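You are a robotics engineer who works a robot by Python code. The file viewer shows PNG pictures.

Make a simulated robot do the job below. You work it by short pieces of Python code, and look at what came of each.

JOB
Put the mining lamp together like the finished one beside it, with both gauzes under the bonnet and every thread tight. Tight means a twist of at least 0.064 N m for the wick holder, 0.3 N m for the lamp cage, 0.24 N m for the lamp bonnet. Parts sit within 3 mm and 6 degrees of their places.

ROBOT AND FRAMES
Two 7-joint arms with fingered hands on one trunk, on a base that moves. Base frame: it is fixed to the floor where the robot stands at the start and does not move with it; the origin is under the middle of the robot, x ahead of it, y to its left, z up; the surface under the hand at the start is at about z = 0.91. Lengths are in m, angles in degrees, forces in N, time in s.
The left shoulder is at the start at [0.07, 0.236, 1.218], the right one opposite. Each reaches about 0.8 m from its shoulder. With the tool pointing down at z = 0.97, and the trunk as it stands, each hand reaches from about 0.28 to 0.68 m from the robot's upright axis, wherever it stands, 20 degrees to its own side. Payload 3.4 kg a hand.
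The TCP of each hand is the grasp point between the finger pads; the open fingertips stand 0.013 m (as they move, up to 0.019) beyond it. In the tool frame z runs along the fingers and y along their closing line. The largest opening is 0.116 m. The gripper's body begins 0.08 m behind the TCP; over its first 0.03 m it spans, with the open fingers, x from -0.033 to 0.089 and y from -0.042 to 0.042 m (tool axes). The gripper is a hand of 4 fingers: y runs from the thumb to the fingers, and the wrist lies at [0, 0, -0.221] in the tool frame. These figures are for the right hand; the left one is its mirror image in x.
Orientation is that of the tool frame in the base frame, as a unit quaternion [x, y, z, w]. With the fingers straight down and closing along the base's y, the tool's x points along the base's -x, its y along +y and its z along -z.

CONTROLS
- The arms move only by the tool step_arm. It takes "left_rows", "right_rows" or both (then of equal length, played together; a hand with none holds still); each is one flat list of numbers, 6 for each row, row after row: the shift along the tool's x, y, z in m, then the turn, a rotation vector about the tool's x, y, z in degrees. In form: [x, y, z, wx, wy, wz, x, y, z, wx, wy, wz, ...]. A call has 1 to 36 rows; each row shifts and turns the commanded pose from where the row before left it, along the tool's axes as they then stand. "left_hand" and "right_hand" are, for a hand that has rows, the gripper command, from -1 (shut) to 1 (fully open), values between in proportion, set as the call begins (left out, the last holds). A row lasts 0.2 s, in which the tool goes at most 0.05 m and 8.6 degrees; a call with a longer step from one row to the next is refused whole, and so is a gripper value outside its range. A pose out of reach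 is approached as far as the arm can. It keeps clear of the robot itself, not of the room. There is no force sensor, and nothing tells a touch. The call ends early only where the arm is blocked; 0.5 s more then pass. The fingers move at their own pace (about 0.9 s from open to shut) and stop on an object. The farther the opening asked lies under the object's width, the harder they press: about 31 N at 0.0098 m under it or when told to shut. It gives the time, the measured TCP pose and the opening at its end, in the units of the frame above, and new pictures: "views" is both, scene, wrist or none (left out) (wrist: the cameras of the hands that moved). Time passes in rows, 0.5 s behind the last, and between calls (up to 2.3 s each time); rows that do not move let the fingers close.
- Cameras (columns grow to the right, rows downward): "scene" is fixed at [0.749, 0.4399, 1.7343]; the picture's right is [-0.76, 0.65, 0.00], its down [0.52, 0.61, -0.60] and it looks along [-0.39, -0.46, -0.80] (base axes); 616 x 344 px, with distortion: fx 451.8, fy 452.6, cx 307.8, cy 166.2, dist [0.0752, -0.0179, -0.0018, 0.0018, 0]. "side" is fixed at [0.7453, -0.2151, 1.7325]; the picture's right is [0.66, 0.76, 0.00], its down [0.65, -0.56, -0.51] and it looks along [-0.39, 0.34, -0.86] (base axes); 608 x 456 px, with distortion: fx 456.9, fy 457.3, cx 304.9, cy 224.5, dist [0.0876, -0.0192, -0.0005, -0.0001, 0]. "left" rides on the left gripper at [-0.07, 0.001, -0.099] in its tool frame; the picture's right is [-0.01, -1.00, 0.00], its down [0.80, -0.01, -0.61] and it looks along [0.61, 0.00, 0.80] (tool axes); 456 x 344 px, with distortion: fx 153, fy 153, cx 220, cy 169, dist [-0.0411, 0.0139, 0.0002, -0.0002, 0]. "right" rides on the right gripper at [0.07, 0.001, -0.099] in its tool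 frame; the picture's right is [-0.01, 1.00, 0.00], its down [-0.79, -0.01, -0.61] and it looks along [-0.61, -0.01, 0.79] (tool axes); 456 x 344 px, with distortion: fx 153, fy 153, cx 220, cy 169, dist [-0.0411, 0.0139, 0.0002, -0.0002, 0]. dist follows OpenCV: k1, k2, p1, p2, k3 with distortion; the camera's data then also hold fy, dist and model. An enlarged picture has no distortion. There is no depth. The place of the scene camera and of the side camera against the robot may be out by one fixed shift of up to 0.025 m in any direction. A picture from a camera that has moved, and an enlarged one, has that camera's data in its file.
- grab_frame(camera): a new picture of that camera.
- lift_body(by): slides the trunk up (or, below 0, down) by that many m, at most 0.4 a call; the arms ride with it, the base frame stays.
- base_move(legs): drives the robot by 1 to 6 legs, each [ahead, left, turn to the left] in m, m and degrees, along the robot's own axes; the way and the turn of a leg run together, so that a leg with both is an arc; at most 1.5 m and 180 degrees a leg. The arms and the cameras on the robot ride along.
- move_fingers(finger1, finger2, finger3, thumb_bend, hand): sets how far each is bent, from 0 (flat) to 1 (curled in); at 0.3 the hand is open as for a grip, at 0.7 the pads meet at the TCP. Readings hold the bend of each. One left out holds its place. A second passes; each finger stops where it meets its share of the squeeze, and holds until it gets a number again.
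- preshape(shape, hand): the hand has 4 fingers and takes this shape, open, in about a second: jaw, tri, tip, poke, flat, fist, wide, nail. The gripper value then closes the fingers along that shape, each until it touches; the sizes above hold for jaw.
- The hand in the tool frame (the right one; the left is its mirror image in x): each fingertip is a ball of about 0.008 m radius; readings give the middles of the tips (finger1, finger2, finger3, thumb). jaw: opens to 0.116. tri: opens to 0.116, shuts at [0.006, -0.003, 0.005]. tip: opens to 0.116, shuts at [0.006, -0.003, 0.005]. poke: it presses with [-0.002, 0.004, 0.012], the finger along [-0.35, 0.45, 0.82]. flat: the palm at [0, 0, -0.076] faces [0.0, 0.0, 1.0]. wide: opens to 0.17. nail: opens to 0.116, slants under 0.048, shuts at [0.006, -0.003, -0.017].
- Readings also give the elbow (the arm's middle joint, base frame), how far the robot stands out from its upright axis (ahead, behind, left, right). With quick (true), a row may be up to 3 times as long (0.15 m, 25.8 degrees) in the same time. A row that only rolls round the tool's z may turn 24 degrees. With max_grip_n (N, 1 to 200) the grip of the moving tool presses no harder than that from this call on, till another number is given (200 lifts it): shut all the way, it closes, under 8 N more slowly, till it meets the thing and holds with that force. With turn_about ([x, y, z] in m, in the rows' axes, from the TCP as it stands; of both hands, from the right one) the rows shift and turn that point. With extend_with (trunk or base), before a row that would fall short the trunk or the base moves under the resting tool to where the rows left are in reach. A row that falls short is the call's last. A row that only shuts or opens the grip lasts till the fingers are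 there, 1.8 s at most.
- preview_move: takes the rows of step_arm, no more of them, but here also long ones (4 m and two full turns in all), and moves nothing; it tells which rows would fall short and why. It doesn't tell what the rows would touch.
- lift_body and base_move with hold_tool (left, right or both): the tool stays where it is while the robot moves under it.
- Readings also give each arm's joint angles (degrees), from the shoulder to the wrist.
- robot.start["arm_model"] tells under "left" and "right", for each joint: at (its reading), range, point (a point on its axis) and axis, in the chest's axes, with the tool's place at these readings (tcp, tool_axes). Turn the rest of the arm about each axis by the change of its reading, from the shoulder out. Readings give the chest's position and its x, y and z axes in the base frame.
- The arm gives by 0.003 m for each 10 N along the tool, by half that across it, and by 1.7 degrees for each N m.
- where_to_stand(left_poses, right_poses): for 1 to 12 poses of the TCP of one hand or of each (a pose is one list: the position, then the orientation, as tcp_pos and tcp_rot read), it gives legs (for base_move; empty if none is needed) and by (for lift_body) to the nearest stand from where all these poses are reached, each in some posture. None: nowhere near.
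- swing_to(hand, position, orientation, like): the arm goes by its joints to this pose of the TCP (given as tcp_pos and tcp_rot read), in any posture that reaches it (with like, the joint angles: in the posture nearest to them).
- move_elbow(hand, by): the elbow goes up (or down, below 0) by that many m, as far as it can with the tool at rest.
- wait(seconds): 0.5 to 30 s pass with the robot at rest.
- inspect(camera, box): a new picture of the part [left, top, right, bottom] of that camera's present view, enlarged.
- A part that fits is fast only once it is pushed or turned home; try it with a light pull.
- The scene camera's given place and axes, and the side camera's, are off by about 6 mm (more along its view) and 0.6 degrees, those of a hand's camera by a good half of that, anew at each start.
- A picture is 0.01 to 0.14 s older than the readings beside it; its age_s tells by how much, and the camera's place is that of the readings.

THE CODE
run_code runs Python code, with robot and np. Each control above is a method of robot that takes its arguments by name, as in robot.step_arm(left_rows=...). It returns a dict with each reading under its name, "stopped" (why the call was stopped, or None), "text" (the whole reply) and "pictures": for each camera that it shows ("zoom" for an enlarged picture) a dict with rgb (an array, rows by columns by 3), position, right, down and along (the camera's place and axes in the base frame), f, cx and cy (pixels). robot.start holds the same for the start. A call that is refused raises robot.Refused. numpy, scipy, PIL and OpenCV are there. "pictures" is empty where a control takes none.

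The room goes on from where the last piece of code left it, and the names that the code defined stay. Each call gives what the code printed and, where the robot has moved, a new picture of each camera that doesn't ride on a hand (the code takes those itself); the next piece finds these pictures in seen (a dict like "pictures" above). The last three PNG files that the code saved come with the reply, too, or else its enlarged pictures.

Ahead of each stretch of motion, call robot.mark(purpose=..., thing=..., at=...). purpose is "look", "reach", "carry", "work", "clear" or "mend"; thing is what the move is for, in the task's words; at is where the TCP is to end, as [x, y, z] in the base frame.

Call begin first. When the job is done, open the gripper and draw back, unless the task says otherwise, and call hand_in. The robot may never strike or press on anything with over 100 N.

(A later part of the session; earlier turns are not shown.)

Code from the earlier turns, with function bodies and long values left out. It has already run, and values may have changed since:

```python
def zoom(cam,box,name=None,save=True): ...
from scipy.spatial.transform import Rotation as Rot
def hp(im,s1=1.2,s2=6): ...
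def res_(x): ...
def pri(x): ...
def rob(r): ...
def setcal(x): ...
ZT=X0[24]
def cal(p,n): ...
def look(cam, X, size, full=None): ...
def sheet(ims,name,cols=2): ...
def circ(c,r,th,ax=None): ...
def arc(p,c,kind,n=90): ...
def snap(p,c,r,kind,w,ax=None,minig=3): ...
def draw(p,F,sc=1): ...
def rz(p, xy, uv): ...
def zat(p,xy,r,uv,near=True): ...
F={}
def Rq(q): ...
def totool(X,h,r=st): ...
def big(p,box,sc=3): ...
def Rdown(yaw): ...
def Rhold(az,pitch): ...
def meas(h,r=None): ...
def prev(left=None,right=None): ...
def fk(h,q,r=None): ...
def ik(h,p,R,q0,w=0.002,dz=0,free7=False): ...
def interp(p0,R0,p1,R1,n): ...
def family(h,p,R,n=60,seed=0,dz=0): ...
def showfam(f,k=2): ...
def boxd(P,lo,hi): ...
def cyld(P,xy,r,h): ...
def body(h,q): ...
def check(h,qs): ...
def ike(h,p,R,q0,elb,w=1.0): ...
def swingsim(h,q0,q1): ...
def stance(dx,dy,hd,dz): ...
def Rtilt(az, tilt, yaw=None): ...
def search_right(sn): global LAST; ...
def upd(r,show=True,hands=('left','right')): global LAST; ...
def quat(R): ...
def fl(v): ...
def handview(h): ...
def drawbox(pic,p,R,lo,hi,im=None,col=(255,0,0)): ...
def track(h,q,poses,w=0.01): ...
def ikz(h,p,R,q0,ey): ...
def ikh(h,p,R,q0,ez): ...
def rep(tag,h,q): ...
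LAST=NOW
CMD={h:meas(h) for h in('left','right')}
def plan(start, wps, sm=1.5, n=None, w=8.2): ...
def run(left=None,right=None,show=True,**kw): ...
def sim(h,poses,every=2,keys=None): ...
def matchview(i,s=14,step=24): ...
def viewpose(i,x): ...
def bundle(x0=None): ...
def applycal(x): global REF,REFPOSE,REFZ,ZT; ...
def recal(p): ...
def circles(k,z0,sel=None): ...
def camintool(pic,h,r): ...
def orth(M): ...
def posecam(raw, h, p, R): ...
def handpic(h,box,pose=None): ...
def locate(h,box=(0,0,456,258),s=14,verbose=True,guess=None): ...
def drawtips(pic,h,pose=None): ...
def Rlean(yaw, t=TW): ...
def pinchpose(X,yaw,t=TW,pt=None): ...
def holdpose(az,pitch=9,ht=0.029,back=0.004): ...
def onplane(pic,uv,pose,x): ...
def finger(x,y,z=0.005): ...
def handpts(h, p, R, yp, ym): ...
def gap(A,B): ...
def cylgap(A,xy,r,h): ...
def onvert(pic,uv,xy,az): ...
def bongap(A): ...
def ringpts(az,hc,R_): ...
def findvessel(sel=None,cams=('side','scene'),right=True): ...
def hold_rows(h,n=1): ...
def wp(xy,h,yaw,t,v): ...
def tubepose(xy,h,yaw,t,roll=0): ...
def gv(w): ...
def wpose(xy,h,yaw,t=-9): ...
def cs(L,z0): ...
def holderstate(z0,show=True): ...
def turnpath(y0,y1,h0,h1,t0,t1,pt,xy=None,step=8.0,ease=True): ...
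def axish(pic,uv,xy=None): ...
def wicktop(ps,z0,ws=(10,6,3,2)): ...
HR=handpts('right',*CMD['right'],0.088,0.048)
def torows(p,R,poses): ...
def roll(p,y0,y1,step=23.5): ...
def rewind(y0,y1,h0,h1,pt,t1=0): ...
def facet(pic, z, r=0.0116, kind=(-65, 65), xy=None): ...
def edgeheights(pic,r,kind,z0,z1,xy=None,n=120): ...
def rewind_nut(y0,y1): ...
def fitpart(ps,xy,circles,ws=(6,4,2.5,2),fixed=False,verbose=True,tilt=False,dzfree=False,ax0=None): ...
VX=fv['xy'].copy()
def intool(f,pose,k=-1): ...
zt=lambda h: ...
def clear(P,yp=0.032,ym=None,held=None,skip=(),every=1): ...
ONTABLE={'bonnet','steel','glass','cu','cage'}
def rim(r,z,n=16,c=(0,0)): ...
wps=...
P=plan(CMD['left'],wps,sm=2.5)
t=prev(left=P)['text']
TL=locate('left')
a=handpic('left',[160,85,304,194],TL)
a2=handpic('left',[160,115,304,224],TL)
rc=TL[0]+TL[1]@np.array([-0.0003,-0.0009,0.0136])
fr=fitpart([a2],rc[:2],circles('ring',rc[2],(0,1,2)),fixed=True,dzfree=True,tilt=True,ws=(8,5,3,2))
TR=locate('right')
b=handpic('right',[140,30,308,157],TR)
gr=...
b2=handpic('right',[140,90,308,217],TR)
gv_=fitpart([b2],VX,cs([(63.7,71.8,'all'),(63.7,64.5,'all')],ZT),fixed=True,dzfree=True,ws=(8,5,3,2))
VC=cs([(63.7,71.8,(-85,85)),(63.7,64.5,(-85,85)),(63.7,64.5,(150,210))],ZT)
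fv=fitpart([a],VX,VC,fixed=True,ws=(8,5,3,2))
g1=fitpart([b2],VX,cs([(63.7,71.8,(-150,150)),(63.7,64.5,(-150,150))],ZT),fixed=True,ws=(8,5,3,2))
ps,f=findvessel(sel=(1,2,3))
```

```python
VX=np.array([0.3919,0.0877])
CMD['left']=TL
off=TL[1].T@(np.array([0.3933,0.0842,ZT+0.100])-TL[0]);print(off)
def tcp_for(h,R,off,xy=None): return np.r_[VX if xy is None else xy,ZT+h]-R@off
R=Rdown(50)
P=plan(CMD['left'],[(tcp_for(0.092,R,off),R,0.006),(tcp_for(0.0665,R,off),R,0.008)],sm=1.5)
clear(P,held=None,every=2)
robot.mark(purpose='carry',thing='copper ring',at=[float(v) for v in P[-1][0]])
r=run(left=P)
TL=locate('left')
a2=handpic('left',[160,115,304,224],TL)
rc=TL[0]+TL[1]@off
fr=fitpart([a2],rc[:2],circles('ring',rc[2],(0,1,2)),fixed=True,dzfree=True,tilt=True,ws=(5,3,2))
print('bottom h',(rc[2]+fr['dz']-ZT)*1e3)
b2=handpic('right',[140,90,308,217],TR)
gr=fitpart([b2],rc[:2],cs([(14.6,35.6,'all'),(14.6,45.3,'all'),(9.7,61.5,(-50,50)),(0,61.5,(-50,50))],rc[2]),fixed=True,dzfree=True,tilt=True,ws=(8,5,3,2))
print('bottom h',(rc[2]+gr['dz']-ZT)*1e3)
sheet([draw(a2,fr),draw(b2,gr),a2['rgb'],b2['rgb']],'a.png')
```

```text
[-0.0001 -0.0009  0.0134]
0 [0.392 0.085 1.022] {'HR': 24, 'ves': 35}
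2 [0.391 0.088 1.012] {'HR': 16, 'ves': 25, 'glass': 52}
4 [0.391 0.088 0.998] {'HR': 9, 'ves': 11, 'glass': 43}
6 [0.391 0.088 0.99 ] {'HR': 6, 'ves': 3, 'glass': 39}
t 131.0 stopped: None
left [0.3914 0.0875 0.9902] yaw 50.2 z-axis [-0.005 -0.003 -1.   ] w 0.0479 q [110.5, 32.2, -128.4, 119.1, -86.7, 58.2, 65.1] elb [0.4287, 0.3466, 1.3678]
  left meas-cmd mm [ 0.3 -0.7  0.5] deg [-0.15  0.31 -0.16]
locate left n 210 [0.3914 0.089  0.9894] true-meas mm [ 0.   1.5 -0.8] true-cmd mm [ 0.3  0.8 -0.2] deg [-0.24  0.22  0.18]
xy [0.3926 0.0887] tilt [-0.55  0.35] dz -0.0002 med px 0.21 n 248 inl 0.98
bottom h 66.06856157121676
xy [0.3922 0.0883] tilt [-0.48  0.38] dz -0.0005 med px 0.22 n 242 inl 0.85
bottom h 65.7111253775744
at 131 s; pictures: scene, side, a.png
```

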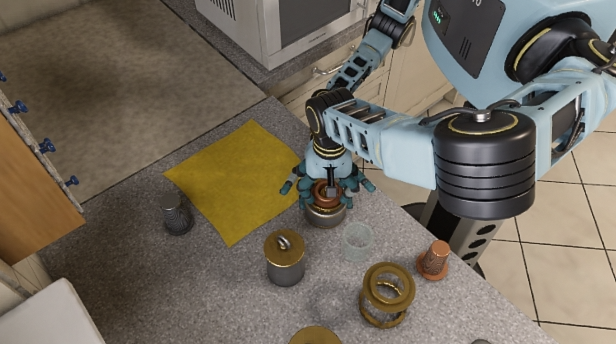

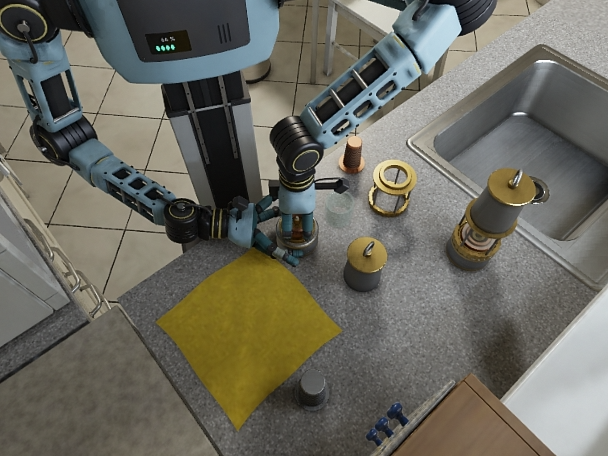

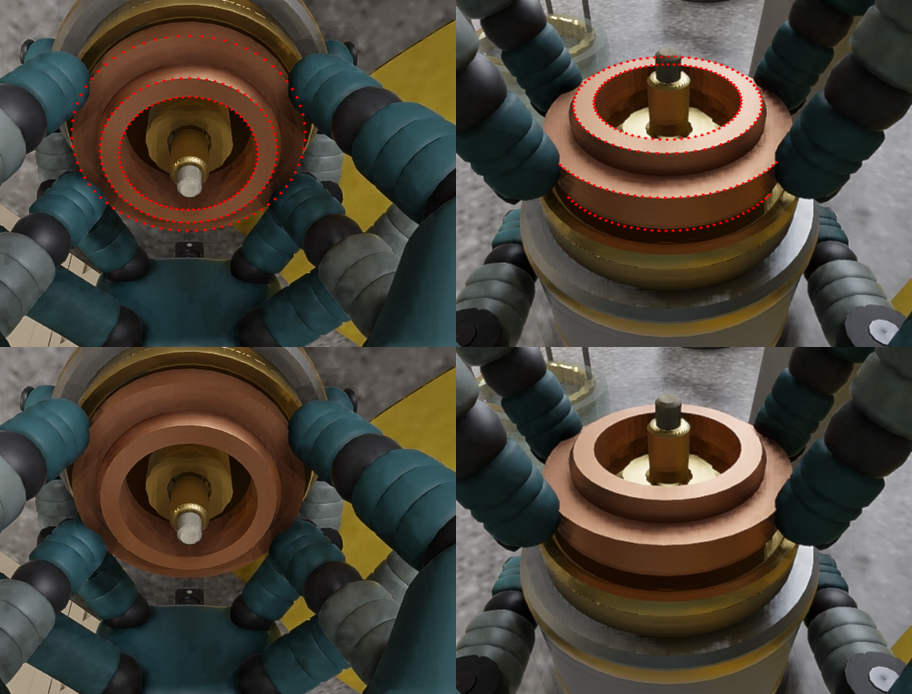

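```python
p0,R0=CMD['left']
P=plan(CMD['left'],[(p0+np.array([-0.0004,-0.0007,-0.0050]),R0,0.002)],sm=1)
robot.mark(purpose='carry',thing='copper ring',at=[float(v) for v in P[-1][0]])
r=run(left=P)
TL=locate('left')
a2=handpic('left',[160,115,304,224],TL)
rc=TL[0]+TL[1]@off
fr=fitpart([a2],rc[:2],circles('ring',rc[2],(0,1,2)),fixed=True,dzfree=True,tilt=True,ws=(5,3,2))
print('bottom h',(rc[2]+fr['dz']-ZT)*1e3)
b2=handpic('right',[140,90,308,217],TR)
gr=fitpart([b2],rc[:2],cs([(14.6,35.6,'all'),(14.6,45.3,'all'),(9.7,61.5,(-50,50))],rc[2]),fixed=True,dzfree=True,tilt=True,ws=(8,5,3,2))
print('bottom h',(rc[2]+gr['dz']-ZT)*1e3)
sheet([draw(a2,fr),draw(b2,gr),a2['rgb'],b2['rgb']],'a.png')
```

```text
t 132.4 stopped: None
left [0.3908 0.0872 0.9859] yaw 50.2 z-axis [-0.005 -0.004 -1.   ] w 0.0486 q [110.0, 31.8, -128.5, 118.9, -87.3, 57.7, 65.5] elb [0.4281, 0.3471, 1.3663]
  left meas-cmd mm [ 0.1 -0.3  1.2] deg [-0.04  0.36 -0.16]
locate left n 198 [0.3904 0.0883 0.9856] true-meas mm [-0.4  1.1 -0.3] true-cmd mm [-0.3  0.8  0.9] deg [-0.28  0.17  0.17]
xy [0.3916 0.0881] tilt [-0.58  0.13] dz 0.0003 med px 0.22 n 253 inl 0.96
bottom h 62.74528578810668
xy [0.3911 0.0875] tilt [-0.67  0.27] dz 0.0001 med px 0.24 n 205 inl 0.97
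bottom h 62.47109908082415
at 132 s; pictures: scene, side, a.png
```

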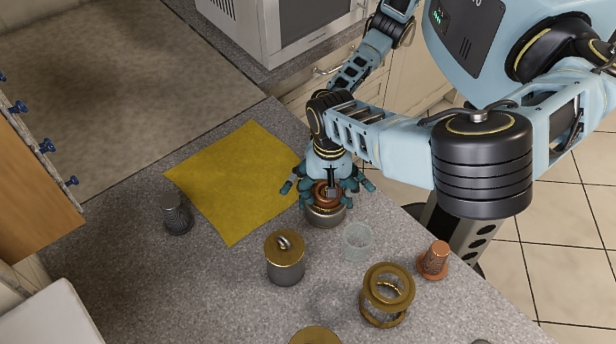

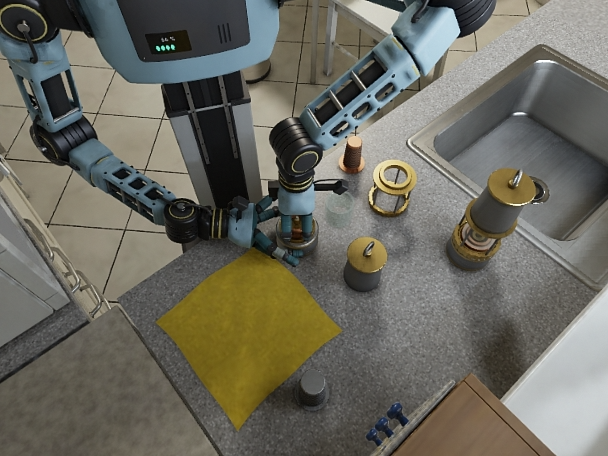

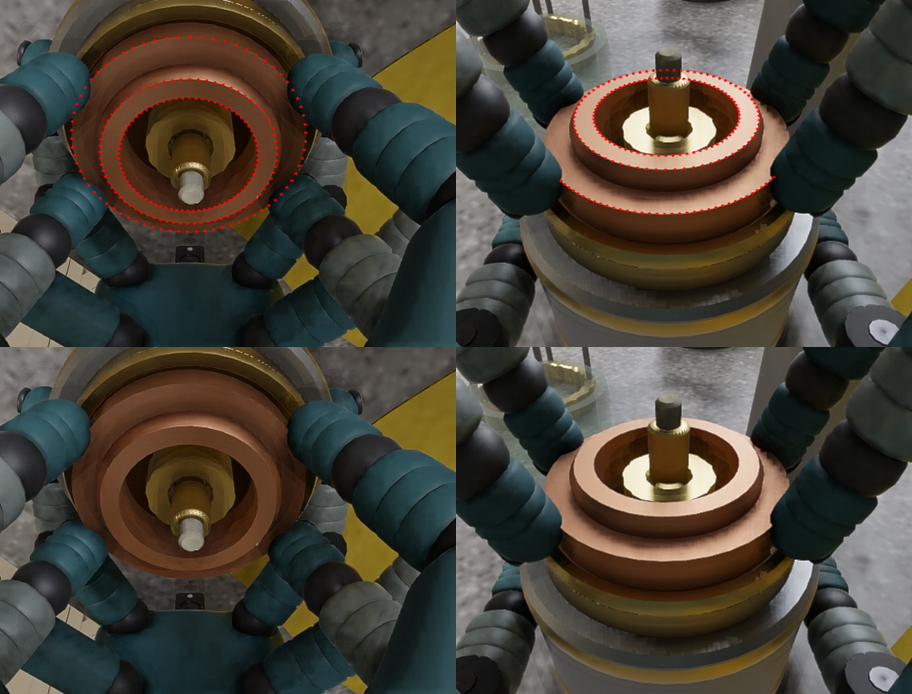

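```python
def findpart(k,sel=None,cams=('side','scene'),size=0.12,extra=(),ws=(6,3,2),**kw):
    ps=[look(c,np.r_[F[k]['xy'],ZT+0.035],size) for c in cams]+list(extra)
    return ps,fitpart(ps,F[k]['xy'],circles(k,ZT,sel),fixed=True,ws=ws,**kw)
ps,f=findpart('glass')
sheet([draw(p,f) for p in ps],'a.png')
GX=f['xy']
for yaw in (30,40,50,60,70,80,90):
    print(yaw,end=' ');clear([(np.r_[GX,ZT+0.045],Rdown(yaw))],0.044)
```

```text
xy [0.4049 0.1926] tilt [0. 0.] dz 0.0000 med px 0.53 n 378 inl 0.75
30 0 [0.405 0.193 0.955] {'HR': 46, 'ves': 5, 'bon': 41, 'glass': 10, 'cu': 50, 'cage': 19, 'top': 32}
40 0 [0.405 0.193 0.955] {'HR': 54, 'ves': 11, 'bon': 37, 'glass': 10, 'cu': 50, 'cage': 28, 'top': 32}
50 0 [0.405 0.193 0.955] {'HR': 51, 'ves': 19, 'bon': 37, 'glass': 10, 'cu': 48, 'cage': 37, 'top': 32}
60 0 [0.405 0.193 0.955] {'HR': 42, 'ves': 28, 'bon': 39, 'glass': 10, 'cu': 48, 'cage': 40, 'top': 32}
70 0 [0.405 0.193 0.955] {'HR': 33, 'ves': 36, 'bon': 40, 'glass': 10, 'cu': 51, 'cage': 40, 'top': 32}
80 0 [0.405 0.193 0.955] {'HR': 25, 'ves': 45, 'bon': 37, 'glass': 10, 'cu': 57, 'cage': 40, 'top': 32}
90 0 [0.405 0.193 0.955] {'HR': 19, 'ves': 41, 'bon': 37, 'glass': 10, 'cage': 36, 'top': 32}
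at 132 s; pictures: a.png
```

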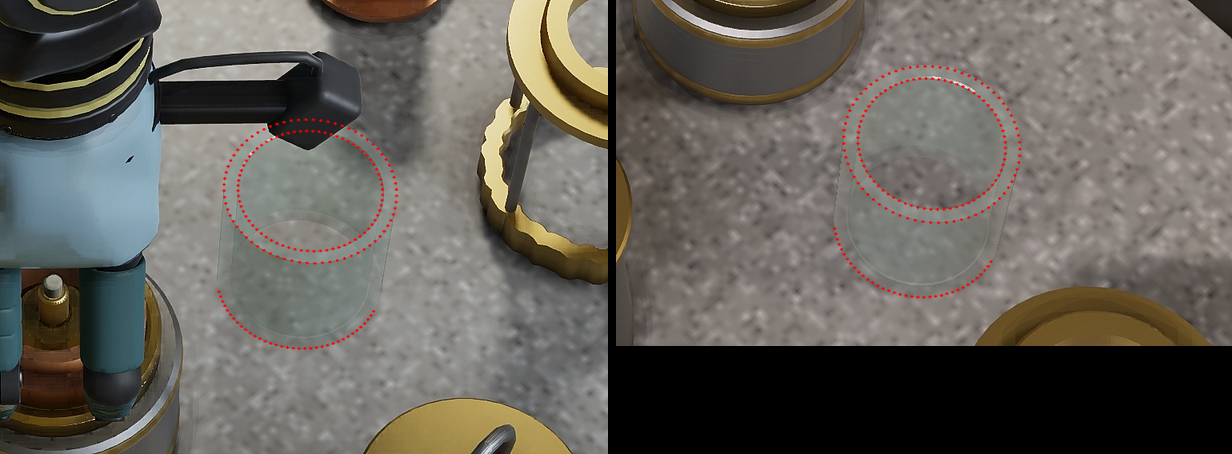

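```python
for yp in (0.032,0.035,0.037,0.040,0.044): clear([TL],yp)
A=handpts('left',*TL,0.037,0.037)
D=np.linalg.norm(A[0][:,None]-HR[0][None],axis=2)-A[1][:,None]-HR[1][None];i,j=np.unravel_index(D.argmin(),D.shape);print(i,j,A[0][i],HR[0][j])
p0,R0=CMD['left']
P=plan(CMD['left'],[(p0+[0,0,0.030],R0,0.015),((0.395,0.115,ZT+0.122),Rdown(53),0.025),((0.403,0.178,ZT+0.115),Rdown(60),0.025),(np.r_[GX,ZT+0.078],Rdown(60),0.02)],sm=2)
STACK=[0.075]
clear(P,0.044)
print(prev(left=P)['text'])
```

```text
0 [0.39  0.088 0.986] {'HR': 4, 'ves': -1, 'glass': 38}
0 [0.39  0.088 0.986] {'HR': 2, 'ves': -1, 'glass': 37}
0 [0.39  0.088 0.986] {'HR': 1, 'ves': -1, 'glass': 37}
0 [0.39  0.088 0.986] {'HR': 0, 'ves': -1, 'glass': 36}
0 [0.39  0.088 0.986] {'HR': -2, 'ves': 0, 'glass': 36}
10 17 [0.3477 0.0992 0.9881] [0.3274 0.0949 0.983 ]
0 [0.391 0.087 0.988] {'HR': -1, 'ves': -3, 'glass': 37}
1 [0.391 0.087 0.999] {'HR': 2, 'ves': 3, 'glass': 42}
2 [0.391 0.092 1.014] {'HR': 13, 'ves': 16, 'glass': 48}
3 [0.394 0.108 1.025] {'HR': 27, 'ves': 28, 'glass': 51}
4 [0.397 0.13  1.029] {'HR': 35, 'ves': 32, 'bon': 53, 'glass': 50}
5 [0.4   0.154 1.027] {'HR': 38, 'ves': 30, 'bon': 49, 'glass': 48}
6 [0.403 0.174 1.02 ] {'HR': 41, 'ves': 28, 'bon': 49, 'glass': 41}
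7 [0.404 0.185 1.006] {'HR': 41, 'ves': 26, 'bon': 49, 'glass': 29, 'cage': 55}
8 [0.405 0.191 0.992] {'HR': 42, 'ves': 27, 'bon': 47, 'glass': 19, 'cage': 50}
9 [0.405 0.193 0.988] {'HR': 43, 'ves': 28, 'bon': 45, 'glass': 16, 'cu': 58, 'cage': 49}
every row is in reach
left fingertips at the last pose, as now bent (base frame): [[0.387, 0.225, 0.983], [0.368, 0.192, 0.984], [0.423, 0.16, 0.984], [0.441, 0.192, 0.984]]
at 132 s; pictures: scene, side
```

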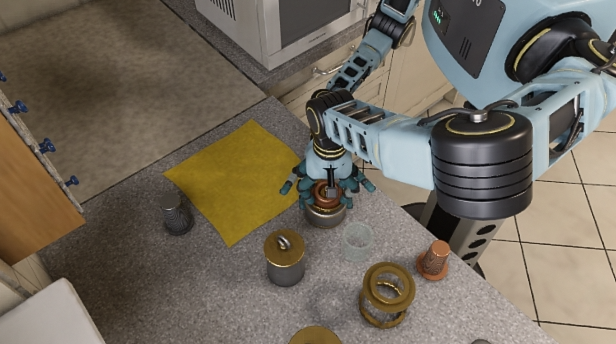

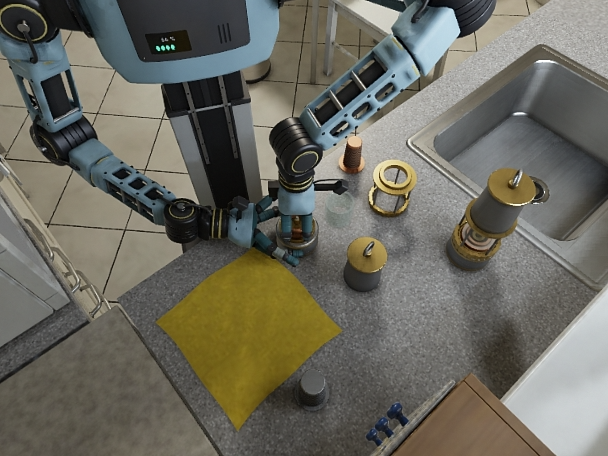

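```python
robot.mark(purpose='clear',thing='copper ring',at=[float(v) for v in CMD['left'][0]])
r=run(left=hold_rows('left',1),left_hand=gv(0.055))
TL=locate('left')
a2=handpic('left',[160,115,304,224],TL)
rc=np.r_[VX,ZT+0.0605]
fr=fitpart([a2],rc[:2],circles('ring',rc[2],(0,1,2)),fixed=True,dzfree=True,tilt=True,ws=(8,5,3,2))
print('bottom h',(rc[2]+fr['dz']-ZT)*1e3)
b2=handpic('right',[140,90,308,217],TR)
gr=fitpart([b2],rc[:2],cs([(14.6,35.6,'all'),(14.6,45.3,'all'),(9.7,61.5,(-50,50))],rc[2]),fixed=True,dzfree=True,tilt=True,ws=(8,5,3,2))
print('bottom h',(rc[2]+gr['dz']-ZT)*1e3)
sheet([draw(a2,fr),draw(b2,gr),a2['rgb'],b2['rgb']],'a.png')
```

```text
t 133.2 stopped: None
left [0.3906 0.0872 0.9858] yaw 50.2 z-axis [-0.005 -0.003 -1.   ] w 0.0535 q [110.0, 31.8, -128.5, 118.9, -87.3, 57.7, 65.5] elb [0.4281, 0.3471, 1.3663]
  left meas-cmd mm [-0.1 -0.3  1.1] deg [-0.15  0.31 -0.16]
locate left n 198 [0.3904 0.0882 0.9854] true-meas mm [-0.2  1.  -0.4] true-cmd mm [-0.4  0.7  0.7] deg [-0.26  0.21  0.17]
xy [0.3917 0.0879] tilt [ 0.22 -0.13] dz 0.0002 med px 0.24 n 265 inl 0.97
bottom h 60.71098563386745
xy [0.3912 0.0874] tilt [ 0.11 -0.01] dz -0.0001 med px 0.24 n 209 inl 0.97
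bottom h 60.43819498270098
at 133 s; pictures: scene, side, a.png
```

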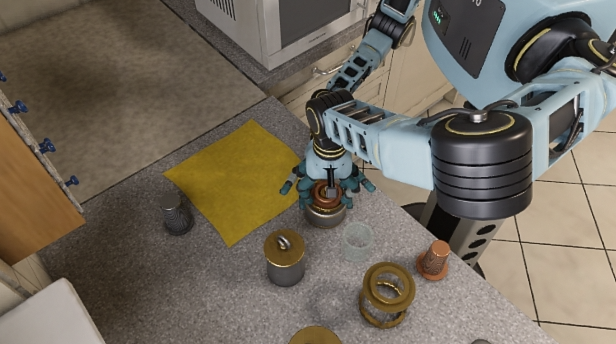

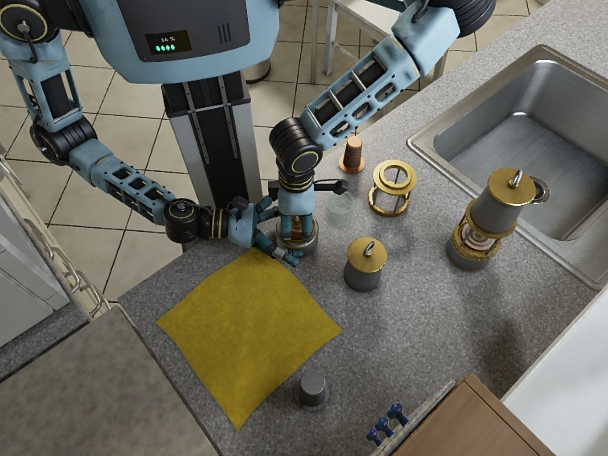

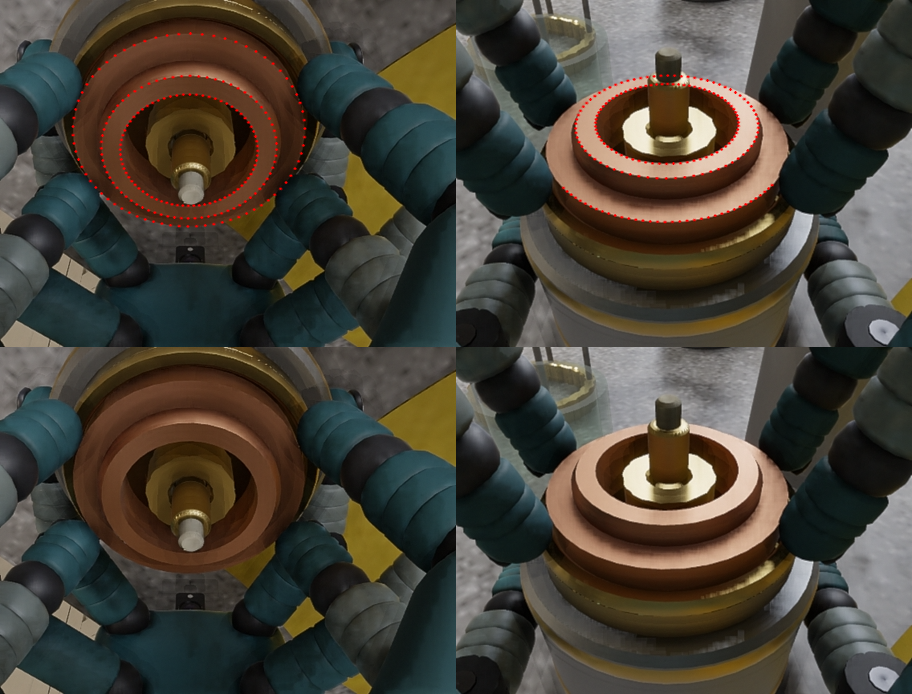

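```python
CMD['left']=(TL[0]*0.5+CMD['left'][0]*0.5,Rot.from_matrix([TL[1],CMD['left'][1]]).mean().as_matrix())
p0,R0=CMD['left']
P=plan(CMD['left'],[(p0+[0,0,0.032],R0,0.015),((0.395,0.115,ZT+0.124),Rdown(53),0.025),((0.403,0.178,ZT+0.115),Rdown(60),0.025),(np.r_[GX,ZT+0.080],Rdown(60),0.02)],sm=2)
robot.mark(purpose='reach',thing='glass',at=[float(GX[0]),float(GX[1]),float(ZT+0.045)])
r=run(left=P)
TL=locate('left')
a=handpic('left',[140,80,320,216],TL)
fg=fitpart([a],GX,circles('glass',ZT),fixed=True,ws=(8,5,3,2))
ps,f=findpart('glass')
b2=handpic('right',[140,90,308,217],TR)
gr=fitpart([b2],rc[:2],cs([(14.6,35.6,'all'),(14.6,45.3,'all'),(9.7,61.5,'all')],rc[2]),fixed=True,dzfree=True,tilt=True,ws=(8,5,3,2))
sheet([draw(a,fg),draw(b2,gr),draw(ps[0],f),draw(ps[1],f)],'a.png')
```

```text
t 135.6 stopped: None
left [0.4058 0.192  0.9906] yaw 60.0 z-axis [-0.007  0.005 -1.   ] w 0.0544 q [105.5, 61.9, -124.0, 131.5, -97.8, 70.4, 63.5] elb [0.3942, 0.4776, 1.3206]
  left meas-cmd mm [ 0.9 -0.6  0.9] deg [-0.51 -0.03 -0.  ]
locate left n 303 [0.4047 0.1934 0.9916] true-meas mm [-1.1  1.4  1. ] true-cmd mm [-0.2  0.8  1.9] deg [ 0.25  0.46 -0.08]
xy [0.4048 0.1924] tilt [0. 0.] dz 0.0000 med px 0.51 n 204 inl 0.68
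xy [0.4049 0.1926] tilt [0. 0.] dz 0.0000 med px 0.54 n 320 inl 0.70
xy [0.3911 0.0873] tilt [ 0.14 -0.02] dz -0.0000 med px 0.24 n 244 inl 0.94
at 136 s; pictures: scene, side, a.png
```

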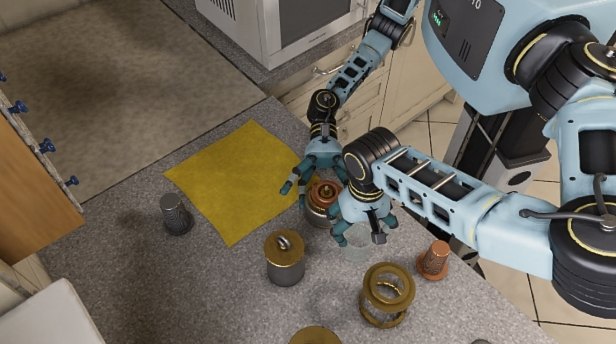

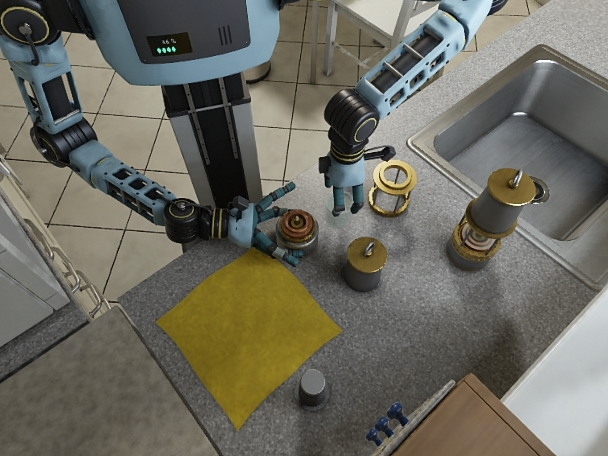

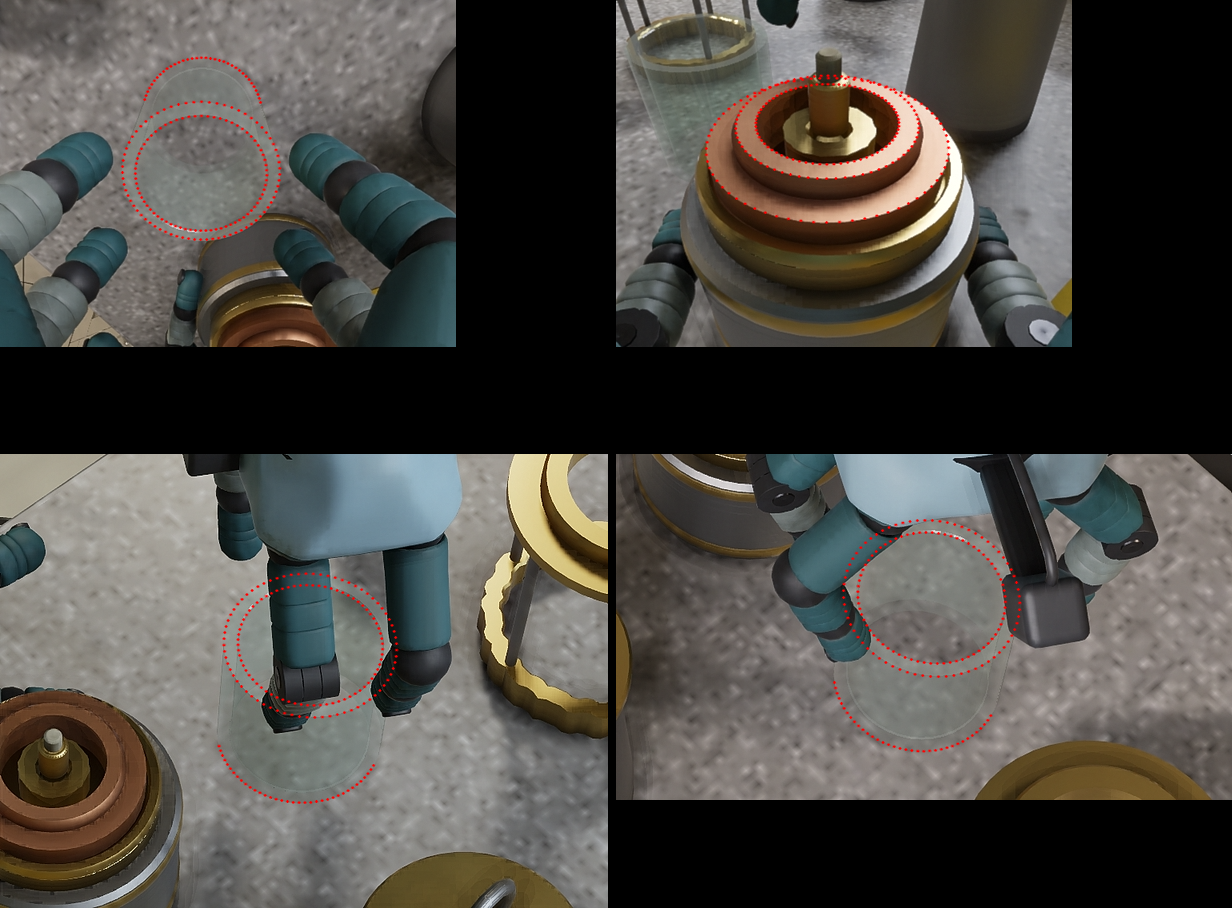

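```python
CMD['left']=TL
GX=np.array([0.40485,0.1925])
R=Rdown(60)
P=plan(CMD['left'],[(np.r_[GX,ZT+0.070],R,0.008),(np.r_[GX,ZT+0.044],R,0.012)],sm=1.5)
r=run(left=P,left_hand=gv(0.066))
TL=locate('left')
a=handpic('left',[140,80,320,216],TL)
fg=fitpart([a],GX,circles('glass',ZT),fixed=True,ws=(8,5,3,2))
print('glass in tool',intool(fg,TL,0))
sheet([draw(a,fg),drawtips(a,'left',TL)],'a.png')
```

```text
t 137.2 stopped: None
left [0.4049 0.192  0.9524] yaw 59.8 z-axis [ 0.002 -0.003 -1.   ] w 0.0652 q [99.9, 59.7, -126.0, 129.1, -104.4, 65.5, 65.6] elb [0.4028, 0.47, 1.3061]
  left meas-cmd mm [ 0.  -0.5 -1.3] deg [0.2  0.11 0.16]
locate left n 215 [0.4048 0.1926 0.9537] true-meas mm [-0.1  0.6  1.3] true-cmd mm [-0.   0.1 -0.1] deg [-0.24 -0.18 -0.14]
xy [0.4048 0.1923] tilt [0. 0.] dz 0.0000 med px 0.53 n 191 inl 0.70
glass in tool [ 0.0003 -0.0002 -0.0131]
at 137 s; pictures: scene, side, a.png
```

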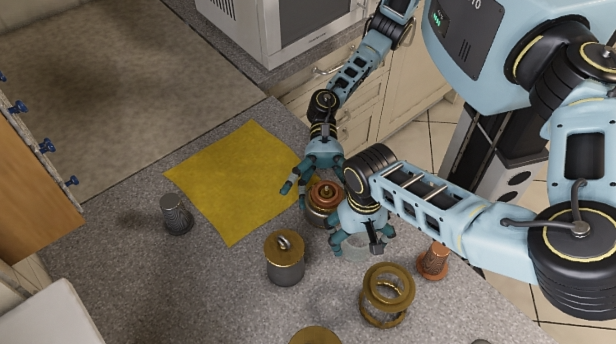

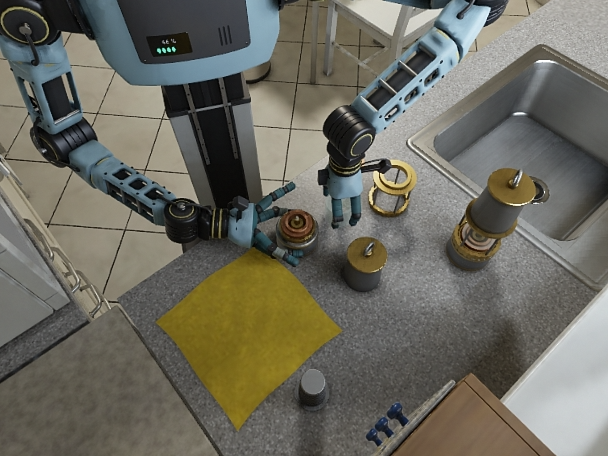

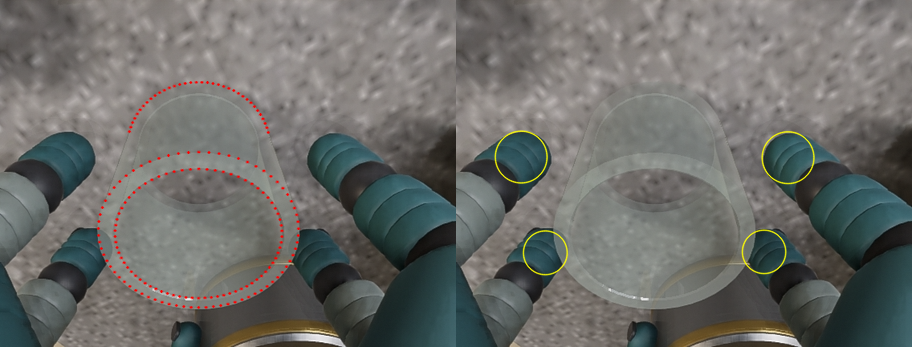

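```python
r=run(left=hold_rows('left',2),left_hand=gv(0.040),max_grip_n=12)
print(LAST['left_fingertips'],LAST['left_bend']);print([l for l in LAST['text'].split('\n') if 'grip' in l or 'hold' in l or 'squeez' in l])
TL=locate('left')
a=handpic('left',[140,80,320,216],TL)
fg=fitpart([a],GX,circles('glass',ZT),fixed=True,ws=(8,5,3,2),tilt=True,dzfree=True)
print('glass in tool',intool(fg,TL,0))
sheet([draw(a,fg),drawtips(a,'left',TL)],'a.png')
```

```text
t 138.1 stopped: None
left [0.4048 0.1919 0.952 ] yaw 59.8 z-axis [ 0.003 -0.005 -1.   ] w 0.0445 q [99.8, 59.7, -126.1, 129.1, -104.5, 65.4, 65.7] elb [0.4028, 0.47, 1.3061]
  left meas-cmd mm [-0.  -0.6 -1.7] deg [0.3  0.17 0.16]
[[-0.0198, 0.0297, 0.0039], [0.0183, 0.0288, 0.0037], [0.0186, -0.0295, 0.0043], [-0.0189, -0.0302, 0.004]] [0.55, 0.56, 0.55, 0.54]
['left_gripper_width: 0.0445', 'right_gripper_width: 0.1602']
locate left n 199 [0.4048 0.1924 0.9526] true-meas mm [-0.   0.5  0.6] true-cmd mm [-0.1 -0.1 -1.2] deg [-0.31 -0.21 -0.12]
xy [0.4059 0.1926] tilt [-0.07  0.22] dz 0.0012 med px 0.56 n 211 inl 0.66
glass in tool [-0.0006 -0.001  -0.0154]
at 138 s; pictures: scene, side, a.png
```

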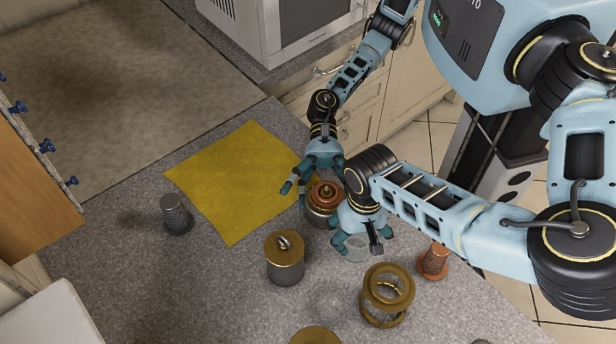

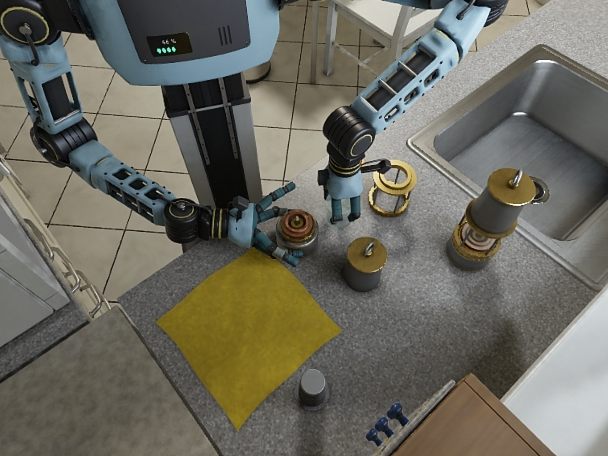

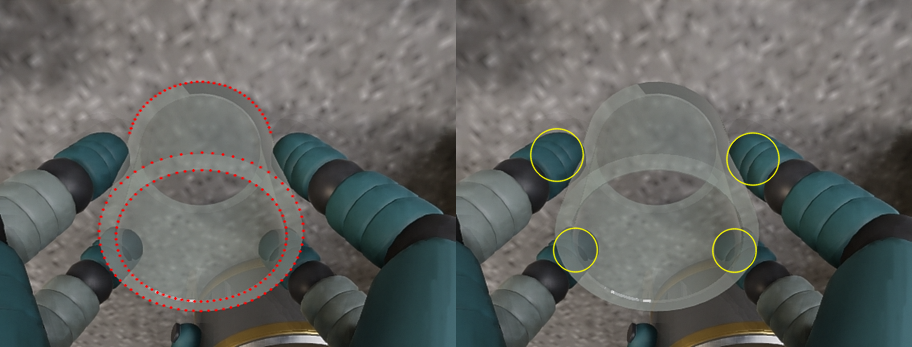

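```python
offg=np.array([-0.0003,-0.0008,0.0425])
p0,R0=CMD['left'];R=Rdown(50)
P=plan(CMD['left'],[(p0+[0,0,0.02],R0,0.012),((0.404,0.186,ZT+0.135),Rdown(57),0.03),((0.398,0.14,ZT+0.152),Rdown(53),0.028),(tcp_for(0.104,R,offg)+[0,0.003,0],R,0.022),(tcp_for(0.097,R,offg),R,0.01)],sm=2)
ONTABLE.discard('glass')
clear(P,0.030,held=rim(0.03,0.043))
t=prev(left=P)['text'];print(t);assert t.startswith('every row')
robot.mark(purpose='carry',thing='glass',at=[float(v) for v in tcp_for(0.0703,R,offg)])
r=run(left=P)
TL=locate('left')
a=handpic('left',[140,90,320,226],TL)
gb=TL[0]+TL[1]@offg
fg=fitpart([a],gb[:2],circles('glass',gb[2]),fixed=True,ws=(8,5,3,2),tilt=True,dzfree=True)
print('glass top in tool',intool(fg,TL,0),'bottom',fg['cs'][2][0])
b=handpic('right',[120,0,336,163],TR)
sheet([draw(a,fg),draw(b,fg),a['rgb'],b['rgb']],'a.png')
```

```text
0 [0.405 0.193 0.957] {'HR': 41, 'ves': 26, 'bon': 43, 'cu': 52, 'cage': 42, 'top': 4}
1 [0.405 0.192 0.966] {'HR': 42, 'ves': 27, 'bon': 43, 'cu': 53, 'cage': 45, 'top': 13}
2 [0.405 0.191 0.984] {'HR': 43, 'ves': 27, 'bon': 46, 'cage': 47, 'top': 31}
3 [0.404 0.189 1.011] {'HR': 49, 'ves': 30, 'bon': 59, 'cage': 49, 'top': 58}
4 [0.403 0.182 1.037] {'HR': 48, 'ves': 25, 'cage': 56}
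5 [0.401 0.164 1.053] {'HR': 47, 'ves': 25}
6 [0.398 0.139 1.059] {'HR': 46, 'ves': 31}
7 [0.395 0.117 1.059] {'HR': 41, 'ves': 31}
8 [0.392 0.098 1.056] {'HR': 34, 'ves': 28}
9 [0.391 0.089 1.051] {'HR': 30, 'ves': 24}
10 [0.391 0.088 1.049] {'HR': 29, 'ves': 22}
every row is in reach
left fingertips at the last pose, as now bent (base frame): [[0.38, 0.12, 1.044], [0.357, 0.091, 1.044], [0.401, 0.053, 1.044], [0.426, 0.082, 1.044]]
t 140.8 stopped: None
left [0.3904 0.0864 1.0482] yaw 50.2 z-axis [ 0.004 -0.003 -1.   ] w 0.0443 q [105.7, 39.8, -111.4, 121.5, -85.7, 74.4, 63.8] elb [0.4254, 0.3771, 1.3505]
  left meas-cmd mm [-0.7 -1.6 -1. ] deg [ 0.26 -0.01 -0.16]
locate left n 396 [0.3916 0.0867 1.0479] true-meas mm [ 1.2  0.3 -0.3] true-cmd mm [ 0.5 -1.3 -1.3] deg [-0.01 -0.11  0.15]
xy [0.3924 0.0867] tilt [ 0.43 -0.2 ] dz 0.0009 med px 0.38 n 211 inl 0.74
glass top in tool [-0.0005 -0.0007 -0.0154] bottom [0.3926 0.0871 1.0064]
at 141 s; pictures: scene, side, a.png
```

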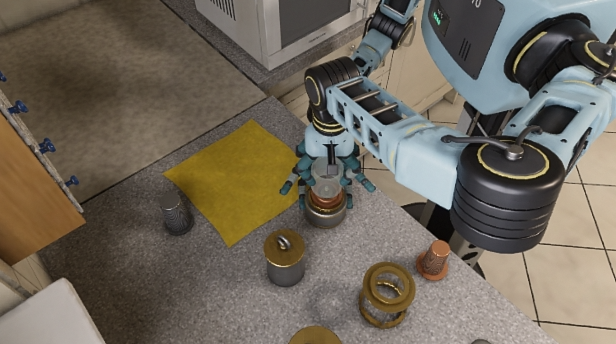

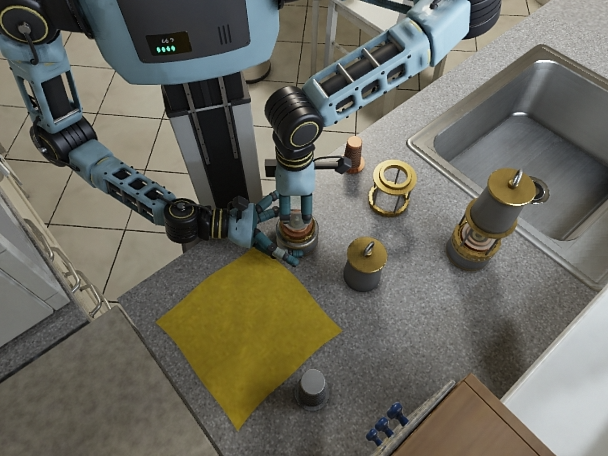

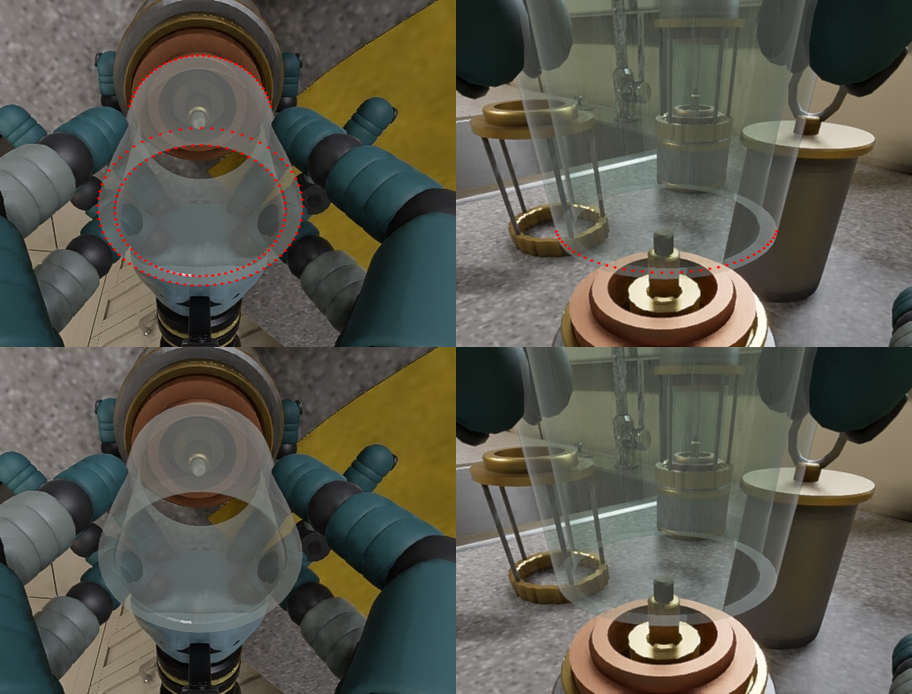

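```python
CMD['left']=TL
offg=TL[1].T@(np.array([0.3925,0.0870,1.0058])-TL[0]);print(offg)
AX=np.array([0.3917,0.0876])
P=plan(CMD['left'],[(tcp_for(0.0770,R,offg,AX-[0,0.0003]),R,0.008)],sm=1.5)
r=run(left=P)
TL=locate('left')
a=handpic('left',[140,90,320,226],TL)
gb=TL[0]+TL[1]@offg;print('pred',gb,(gb[2]-ZT)*1e3)
fg=fitpart([a],gb[:2],circles('glass',gb[2]),fixed=True,ws=(5,3,2),tilt=True,dzfree=True)
print('glass top in tool',intool(fg,TL,0),'bottom',fg['cs'][2][0])
b=handpic('right',[140,70,308,197],TR)
f2=fitpart([b],gb[:2],cs([(0,59.7,(-90,90)),(0,50.1,(-90,90))],gb[2]),fixed=True,ws=(5,3,2),dzfree=True)
sheet([draw(a,fg),draw(b,f2),a['rgb'],b['rgb']],'a.png')
```

```text
[-0.0008 -0.0004  0.0421]
t 142.0 stopped: None
left [0.3903 0.0872 1.0278] yaw 50.2 z-axis [ 0.004 -0.003 -1.   ] w 0.0443 q [103.6, 39.4, -113.0, 121.4, -88.7, 72.5, 64.7] elb [0.4327, 0.3754, 1.342]
  left meas-cmd mm [-0.6  0.2 -1. ] deg [ 0.26 -0.01 -0.16]
locate left n 329 [0.3905 0.0876 1.0285] true-meas mm [0.2 0.4 0.7] true-cmd mm [-0.4  0.7 -0.4] deg [-0.09 -0.27  0.13]
pred [0.3915 0.0879 0.9863] 76.61131610773819
xy [0.3913 0.0876] tilt [ 0.37 -0.31] dz 0.0005 med px 0.28 n 211 inl 0.74
glass top in tool [-0.0005 -0.0007 -0.0154] bottom [0.3916 0.088  0.9869]
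xy [0.3912 0.0875] tilt [0. 0.] dz 0.0006 med px 0.56 n 46 inl 0.72
at 142 s; pictures: scene, side, a.png
```

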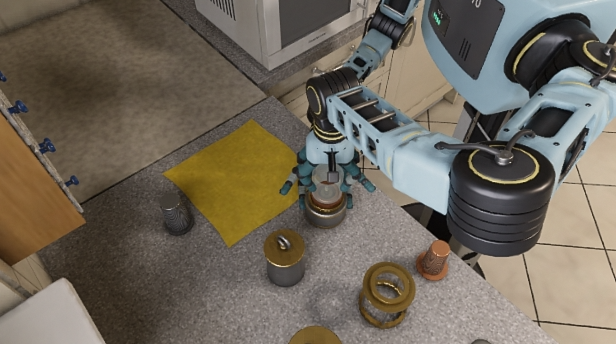

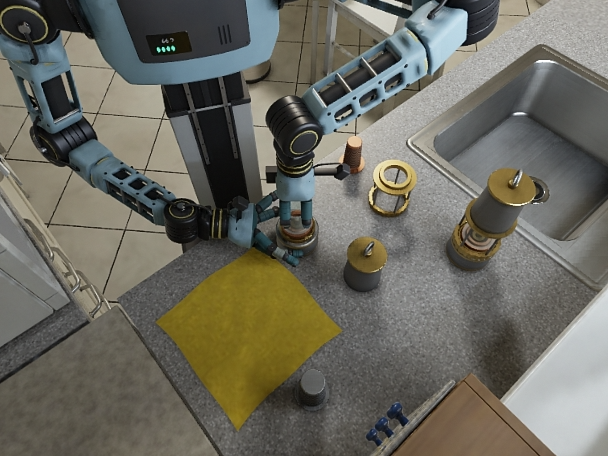

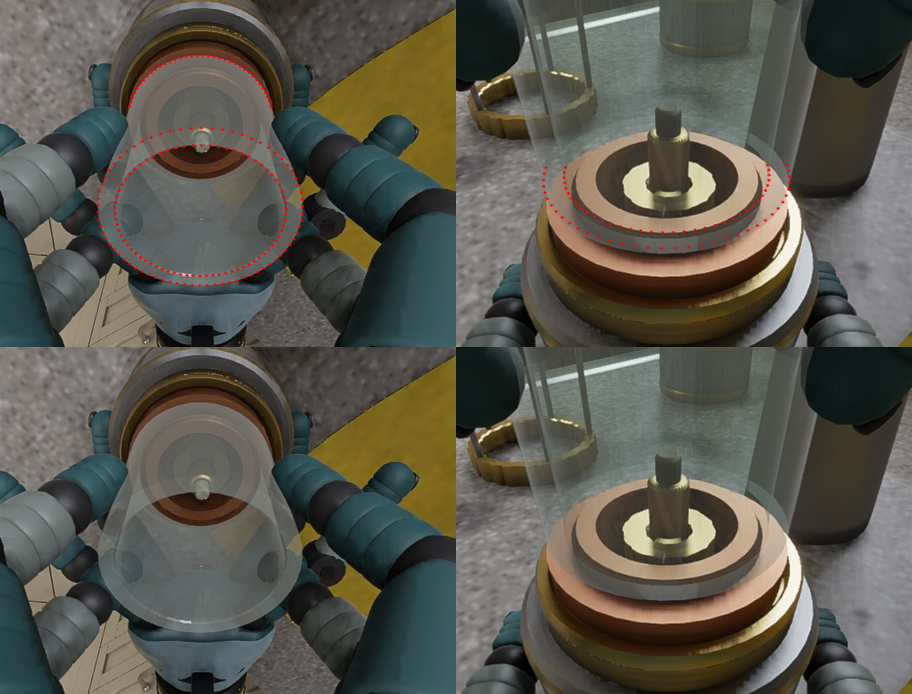

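```python
p0,R0=CMD['left']
P=plan(CMD['left'],[(p0+np.array([0.0002,-0.0001,-0.0074]),R0,0.0025)],sm=1)
r=run(left=P)
TL=locate('left')
a=handpic('left',[140,90,320,226],TL)
gb=TL[0]+TL[1]@offg;print('pred',gb,(gb[2]-ZT)*1e3)
fg=fitpart([a],gb[:2],circles('glass',gb[2]),fixed=True,ws=(5,3,2),tilt=True,dzfree=True)
print('glass top in tool',intool(fg,TL,0),'bottom',fg['cs'][2][0])
b=handpic('right',[140,70,308,197],TR)
sheet([draw(a,fg),draw(b,fg),a['rgb'],b['rgb']],'a.png')
```

```text
t 143.2 stopped: None
left [0.39   0.0857 1.0223] yaw 50.2 z-axis [ 0.004 -0.003 -1.   ] w 0.0443 q [104.6, 38.7, -114.5, 121.2, -88.3, 71.2, 64.7] elb [0.4329, 0.3737, 1.3414]
  left meas-cmd mm [-1.1 -1.2  0.9] deg [ 0.26 -0.01 -0.16]
locate left n 326 [0.3904 0.0875 1.0221] true-meas mm [ 0.4  1.8 -0.2] true-cmd mm [-0.6  0.7  0.7] deg [-0.13 -0.3   0.13]
pred [0.3915 0.0878 0.98  ] 70.27897214801426
xy [0.3914 0.0876] tilt [0.06 0.02] dz 0.0007 med px 0.31 n 213 inl 0.75
glass top in tool [-0.0007 -0.0008 -0.0156] bottom [0.3914 0.0877 0.9807]
at 143 s; pictures: scene, side, a.png
```

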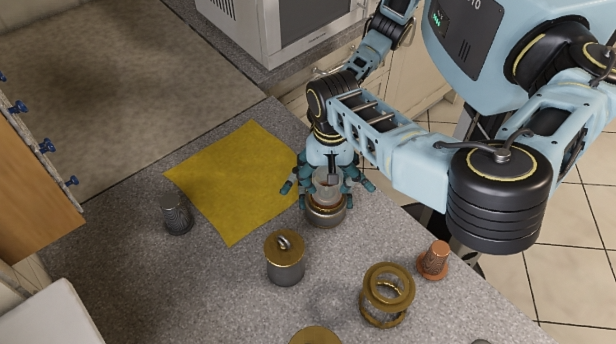

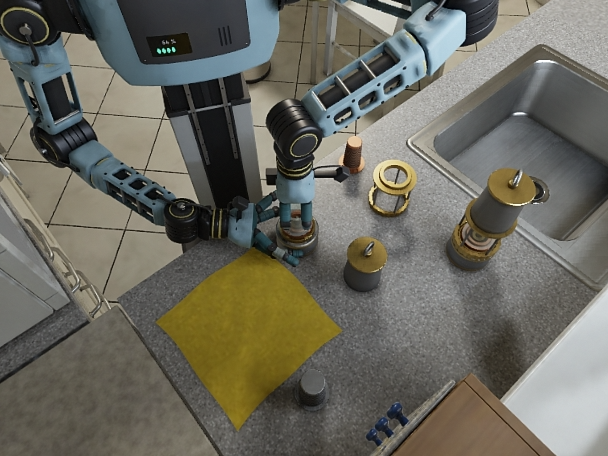

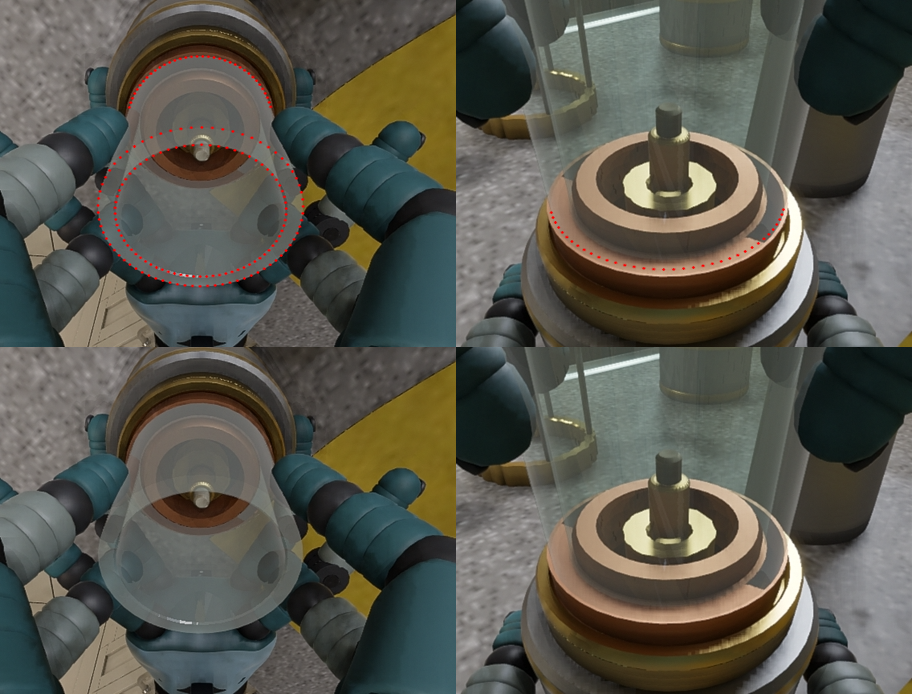

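```python
am=robot.start['arm_model']['left'];print(am)
ps,f=findpart('cu',size=0.13)
sheet([draw(p,f) for p in ps]+[p['rgb'] for p in ps],'a.png')
```

```text
{'at': [-9.94, 132.52, 18.03, 90.66, -48.17, 92.92, -77.41], 'range': [[-66.0, 170.0], [-23.0, 147.0], [-147.0, 147.0], [2.0, 144.0], [-164.0, 164.0], [-115.0, 115.0], [-172.0, 172.0]], 'point': [[0.0665, 0.168, 0.0004], [0.0665, 0.2349, 0.0005], [0.0759, 0.2953, 0.0552], [0.1259, 0.4303, 0.1847], [0.2242, 0.4302, 0.2092], [0.4253, 0.3853, 0.2206], [0.4255, 0.3854, 0.1656]], 'axis': [[0.0, -1.0, -0.001], [0.9855, 0.0002, -0.1699], [-0.1148, -0.7364, -0.6667], [0.186, 0.6434, -0.7426], [-0.9744, 0.2177, -0.0554], [0.2179, 0.976, 0.0021], [-0.0048, -0.001, 1.0]], 'slides': [False, False, False, False, False, False, False], 'tcp': [0.4263, 0.3855, -0.0008], 'tool_axes': [[-1.0, 0.0, -0.0048], [0.0, 1.0, 0.001], [0.0048, 0.001, -1.0]]}
xy [0.3196 0.313 ] tilt [0. 0.] dz 0.0000 med px 0.48 n 167 inl 0.81
at 143 s; pictures: a.png
```

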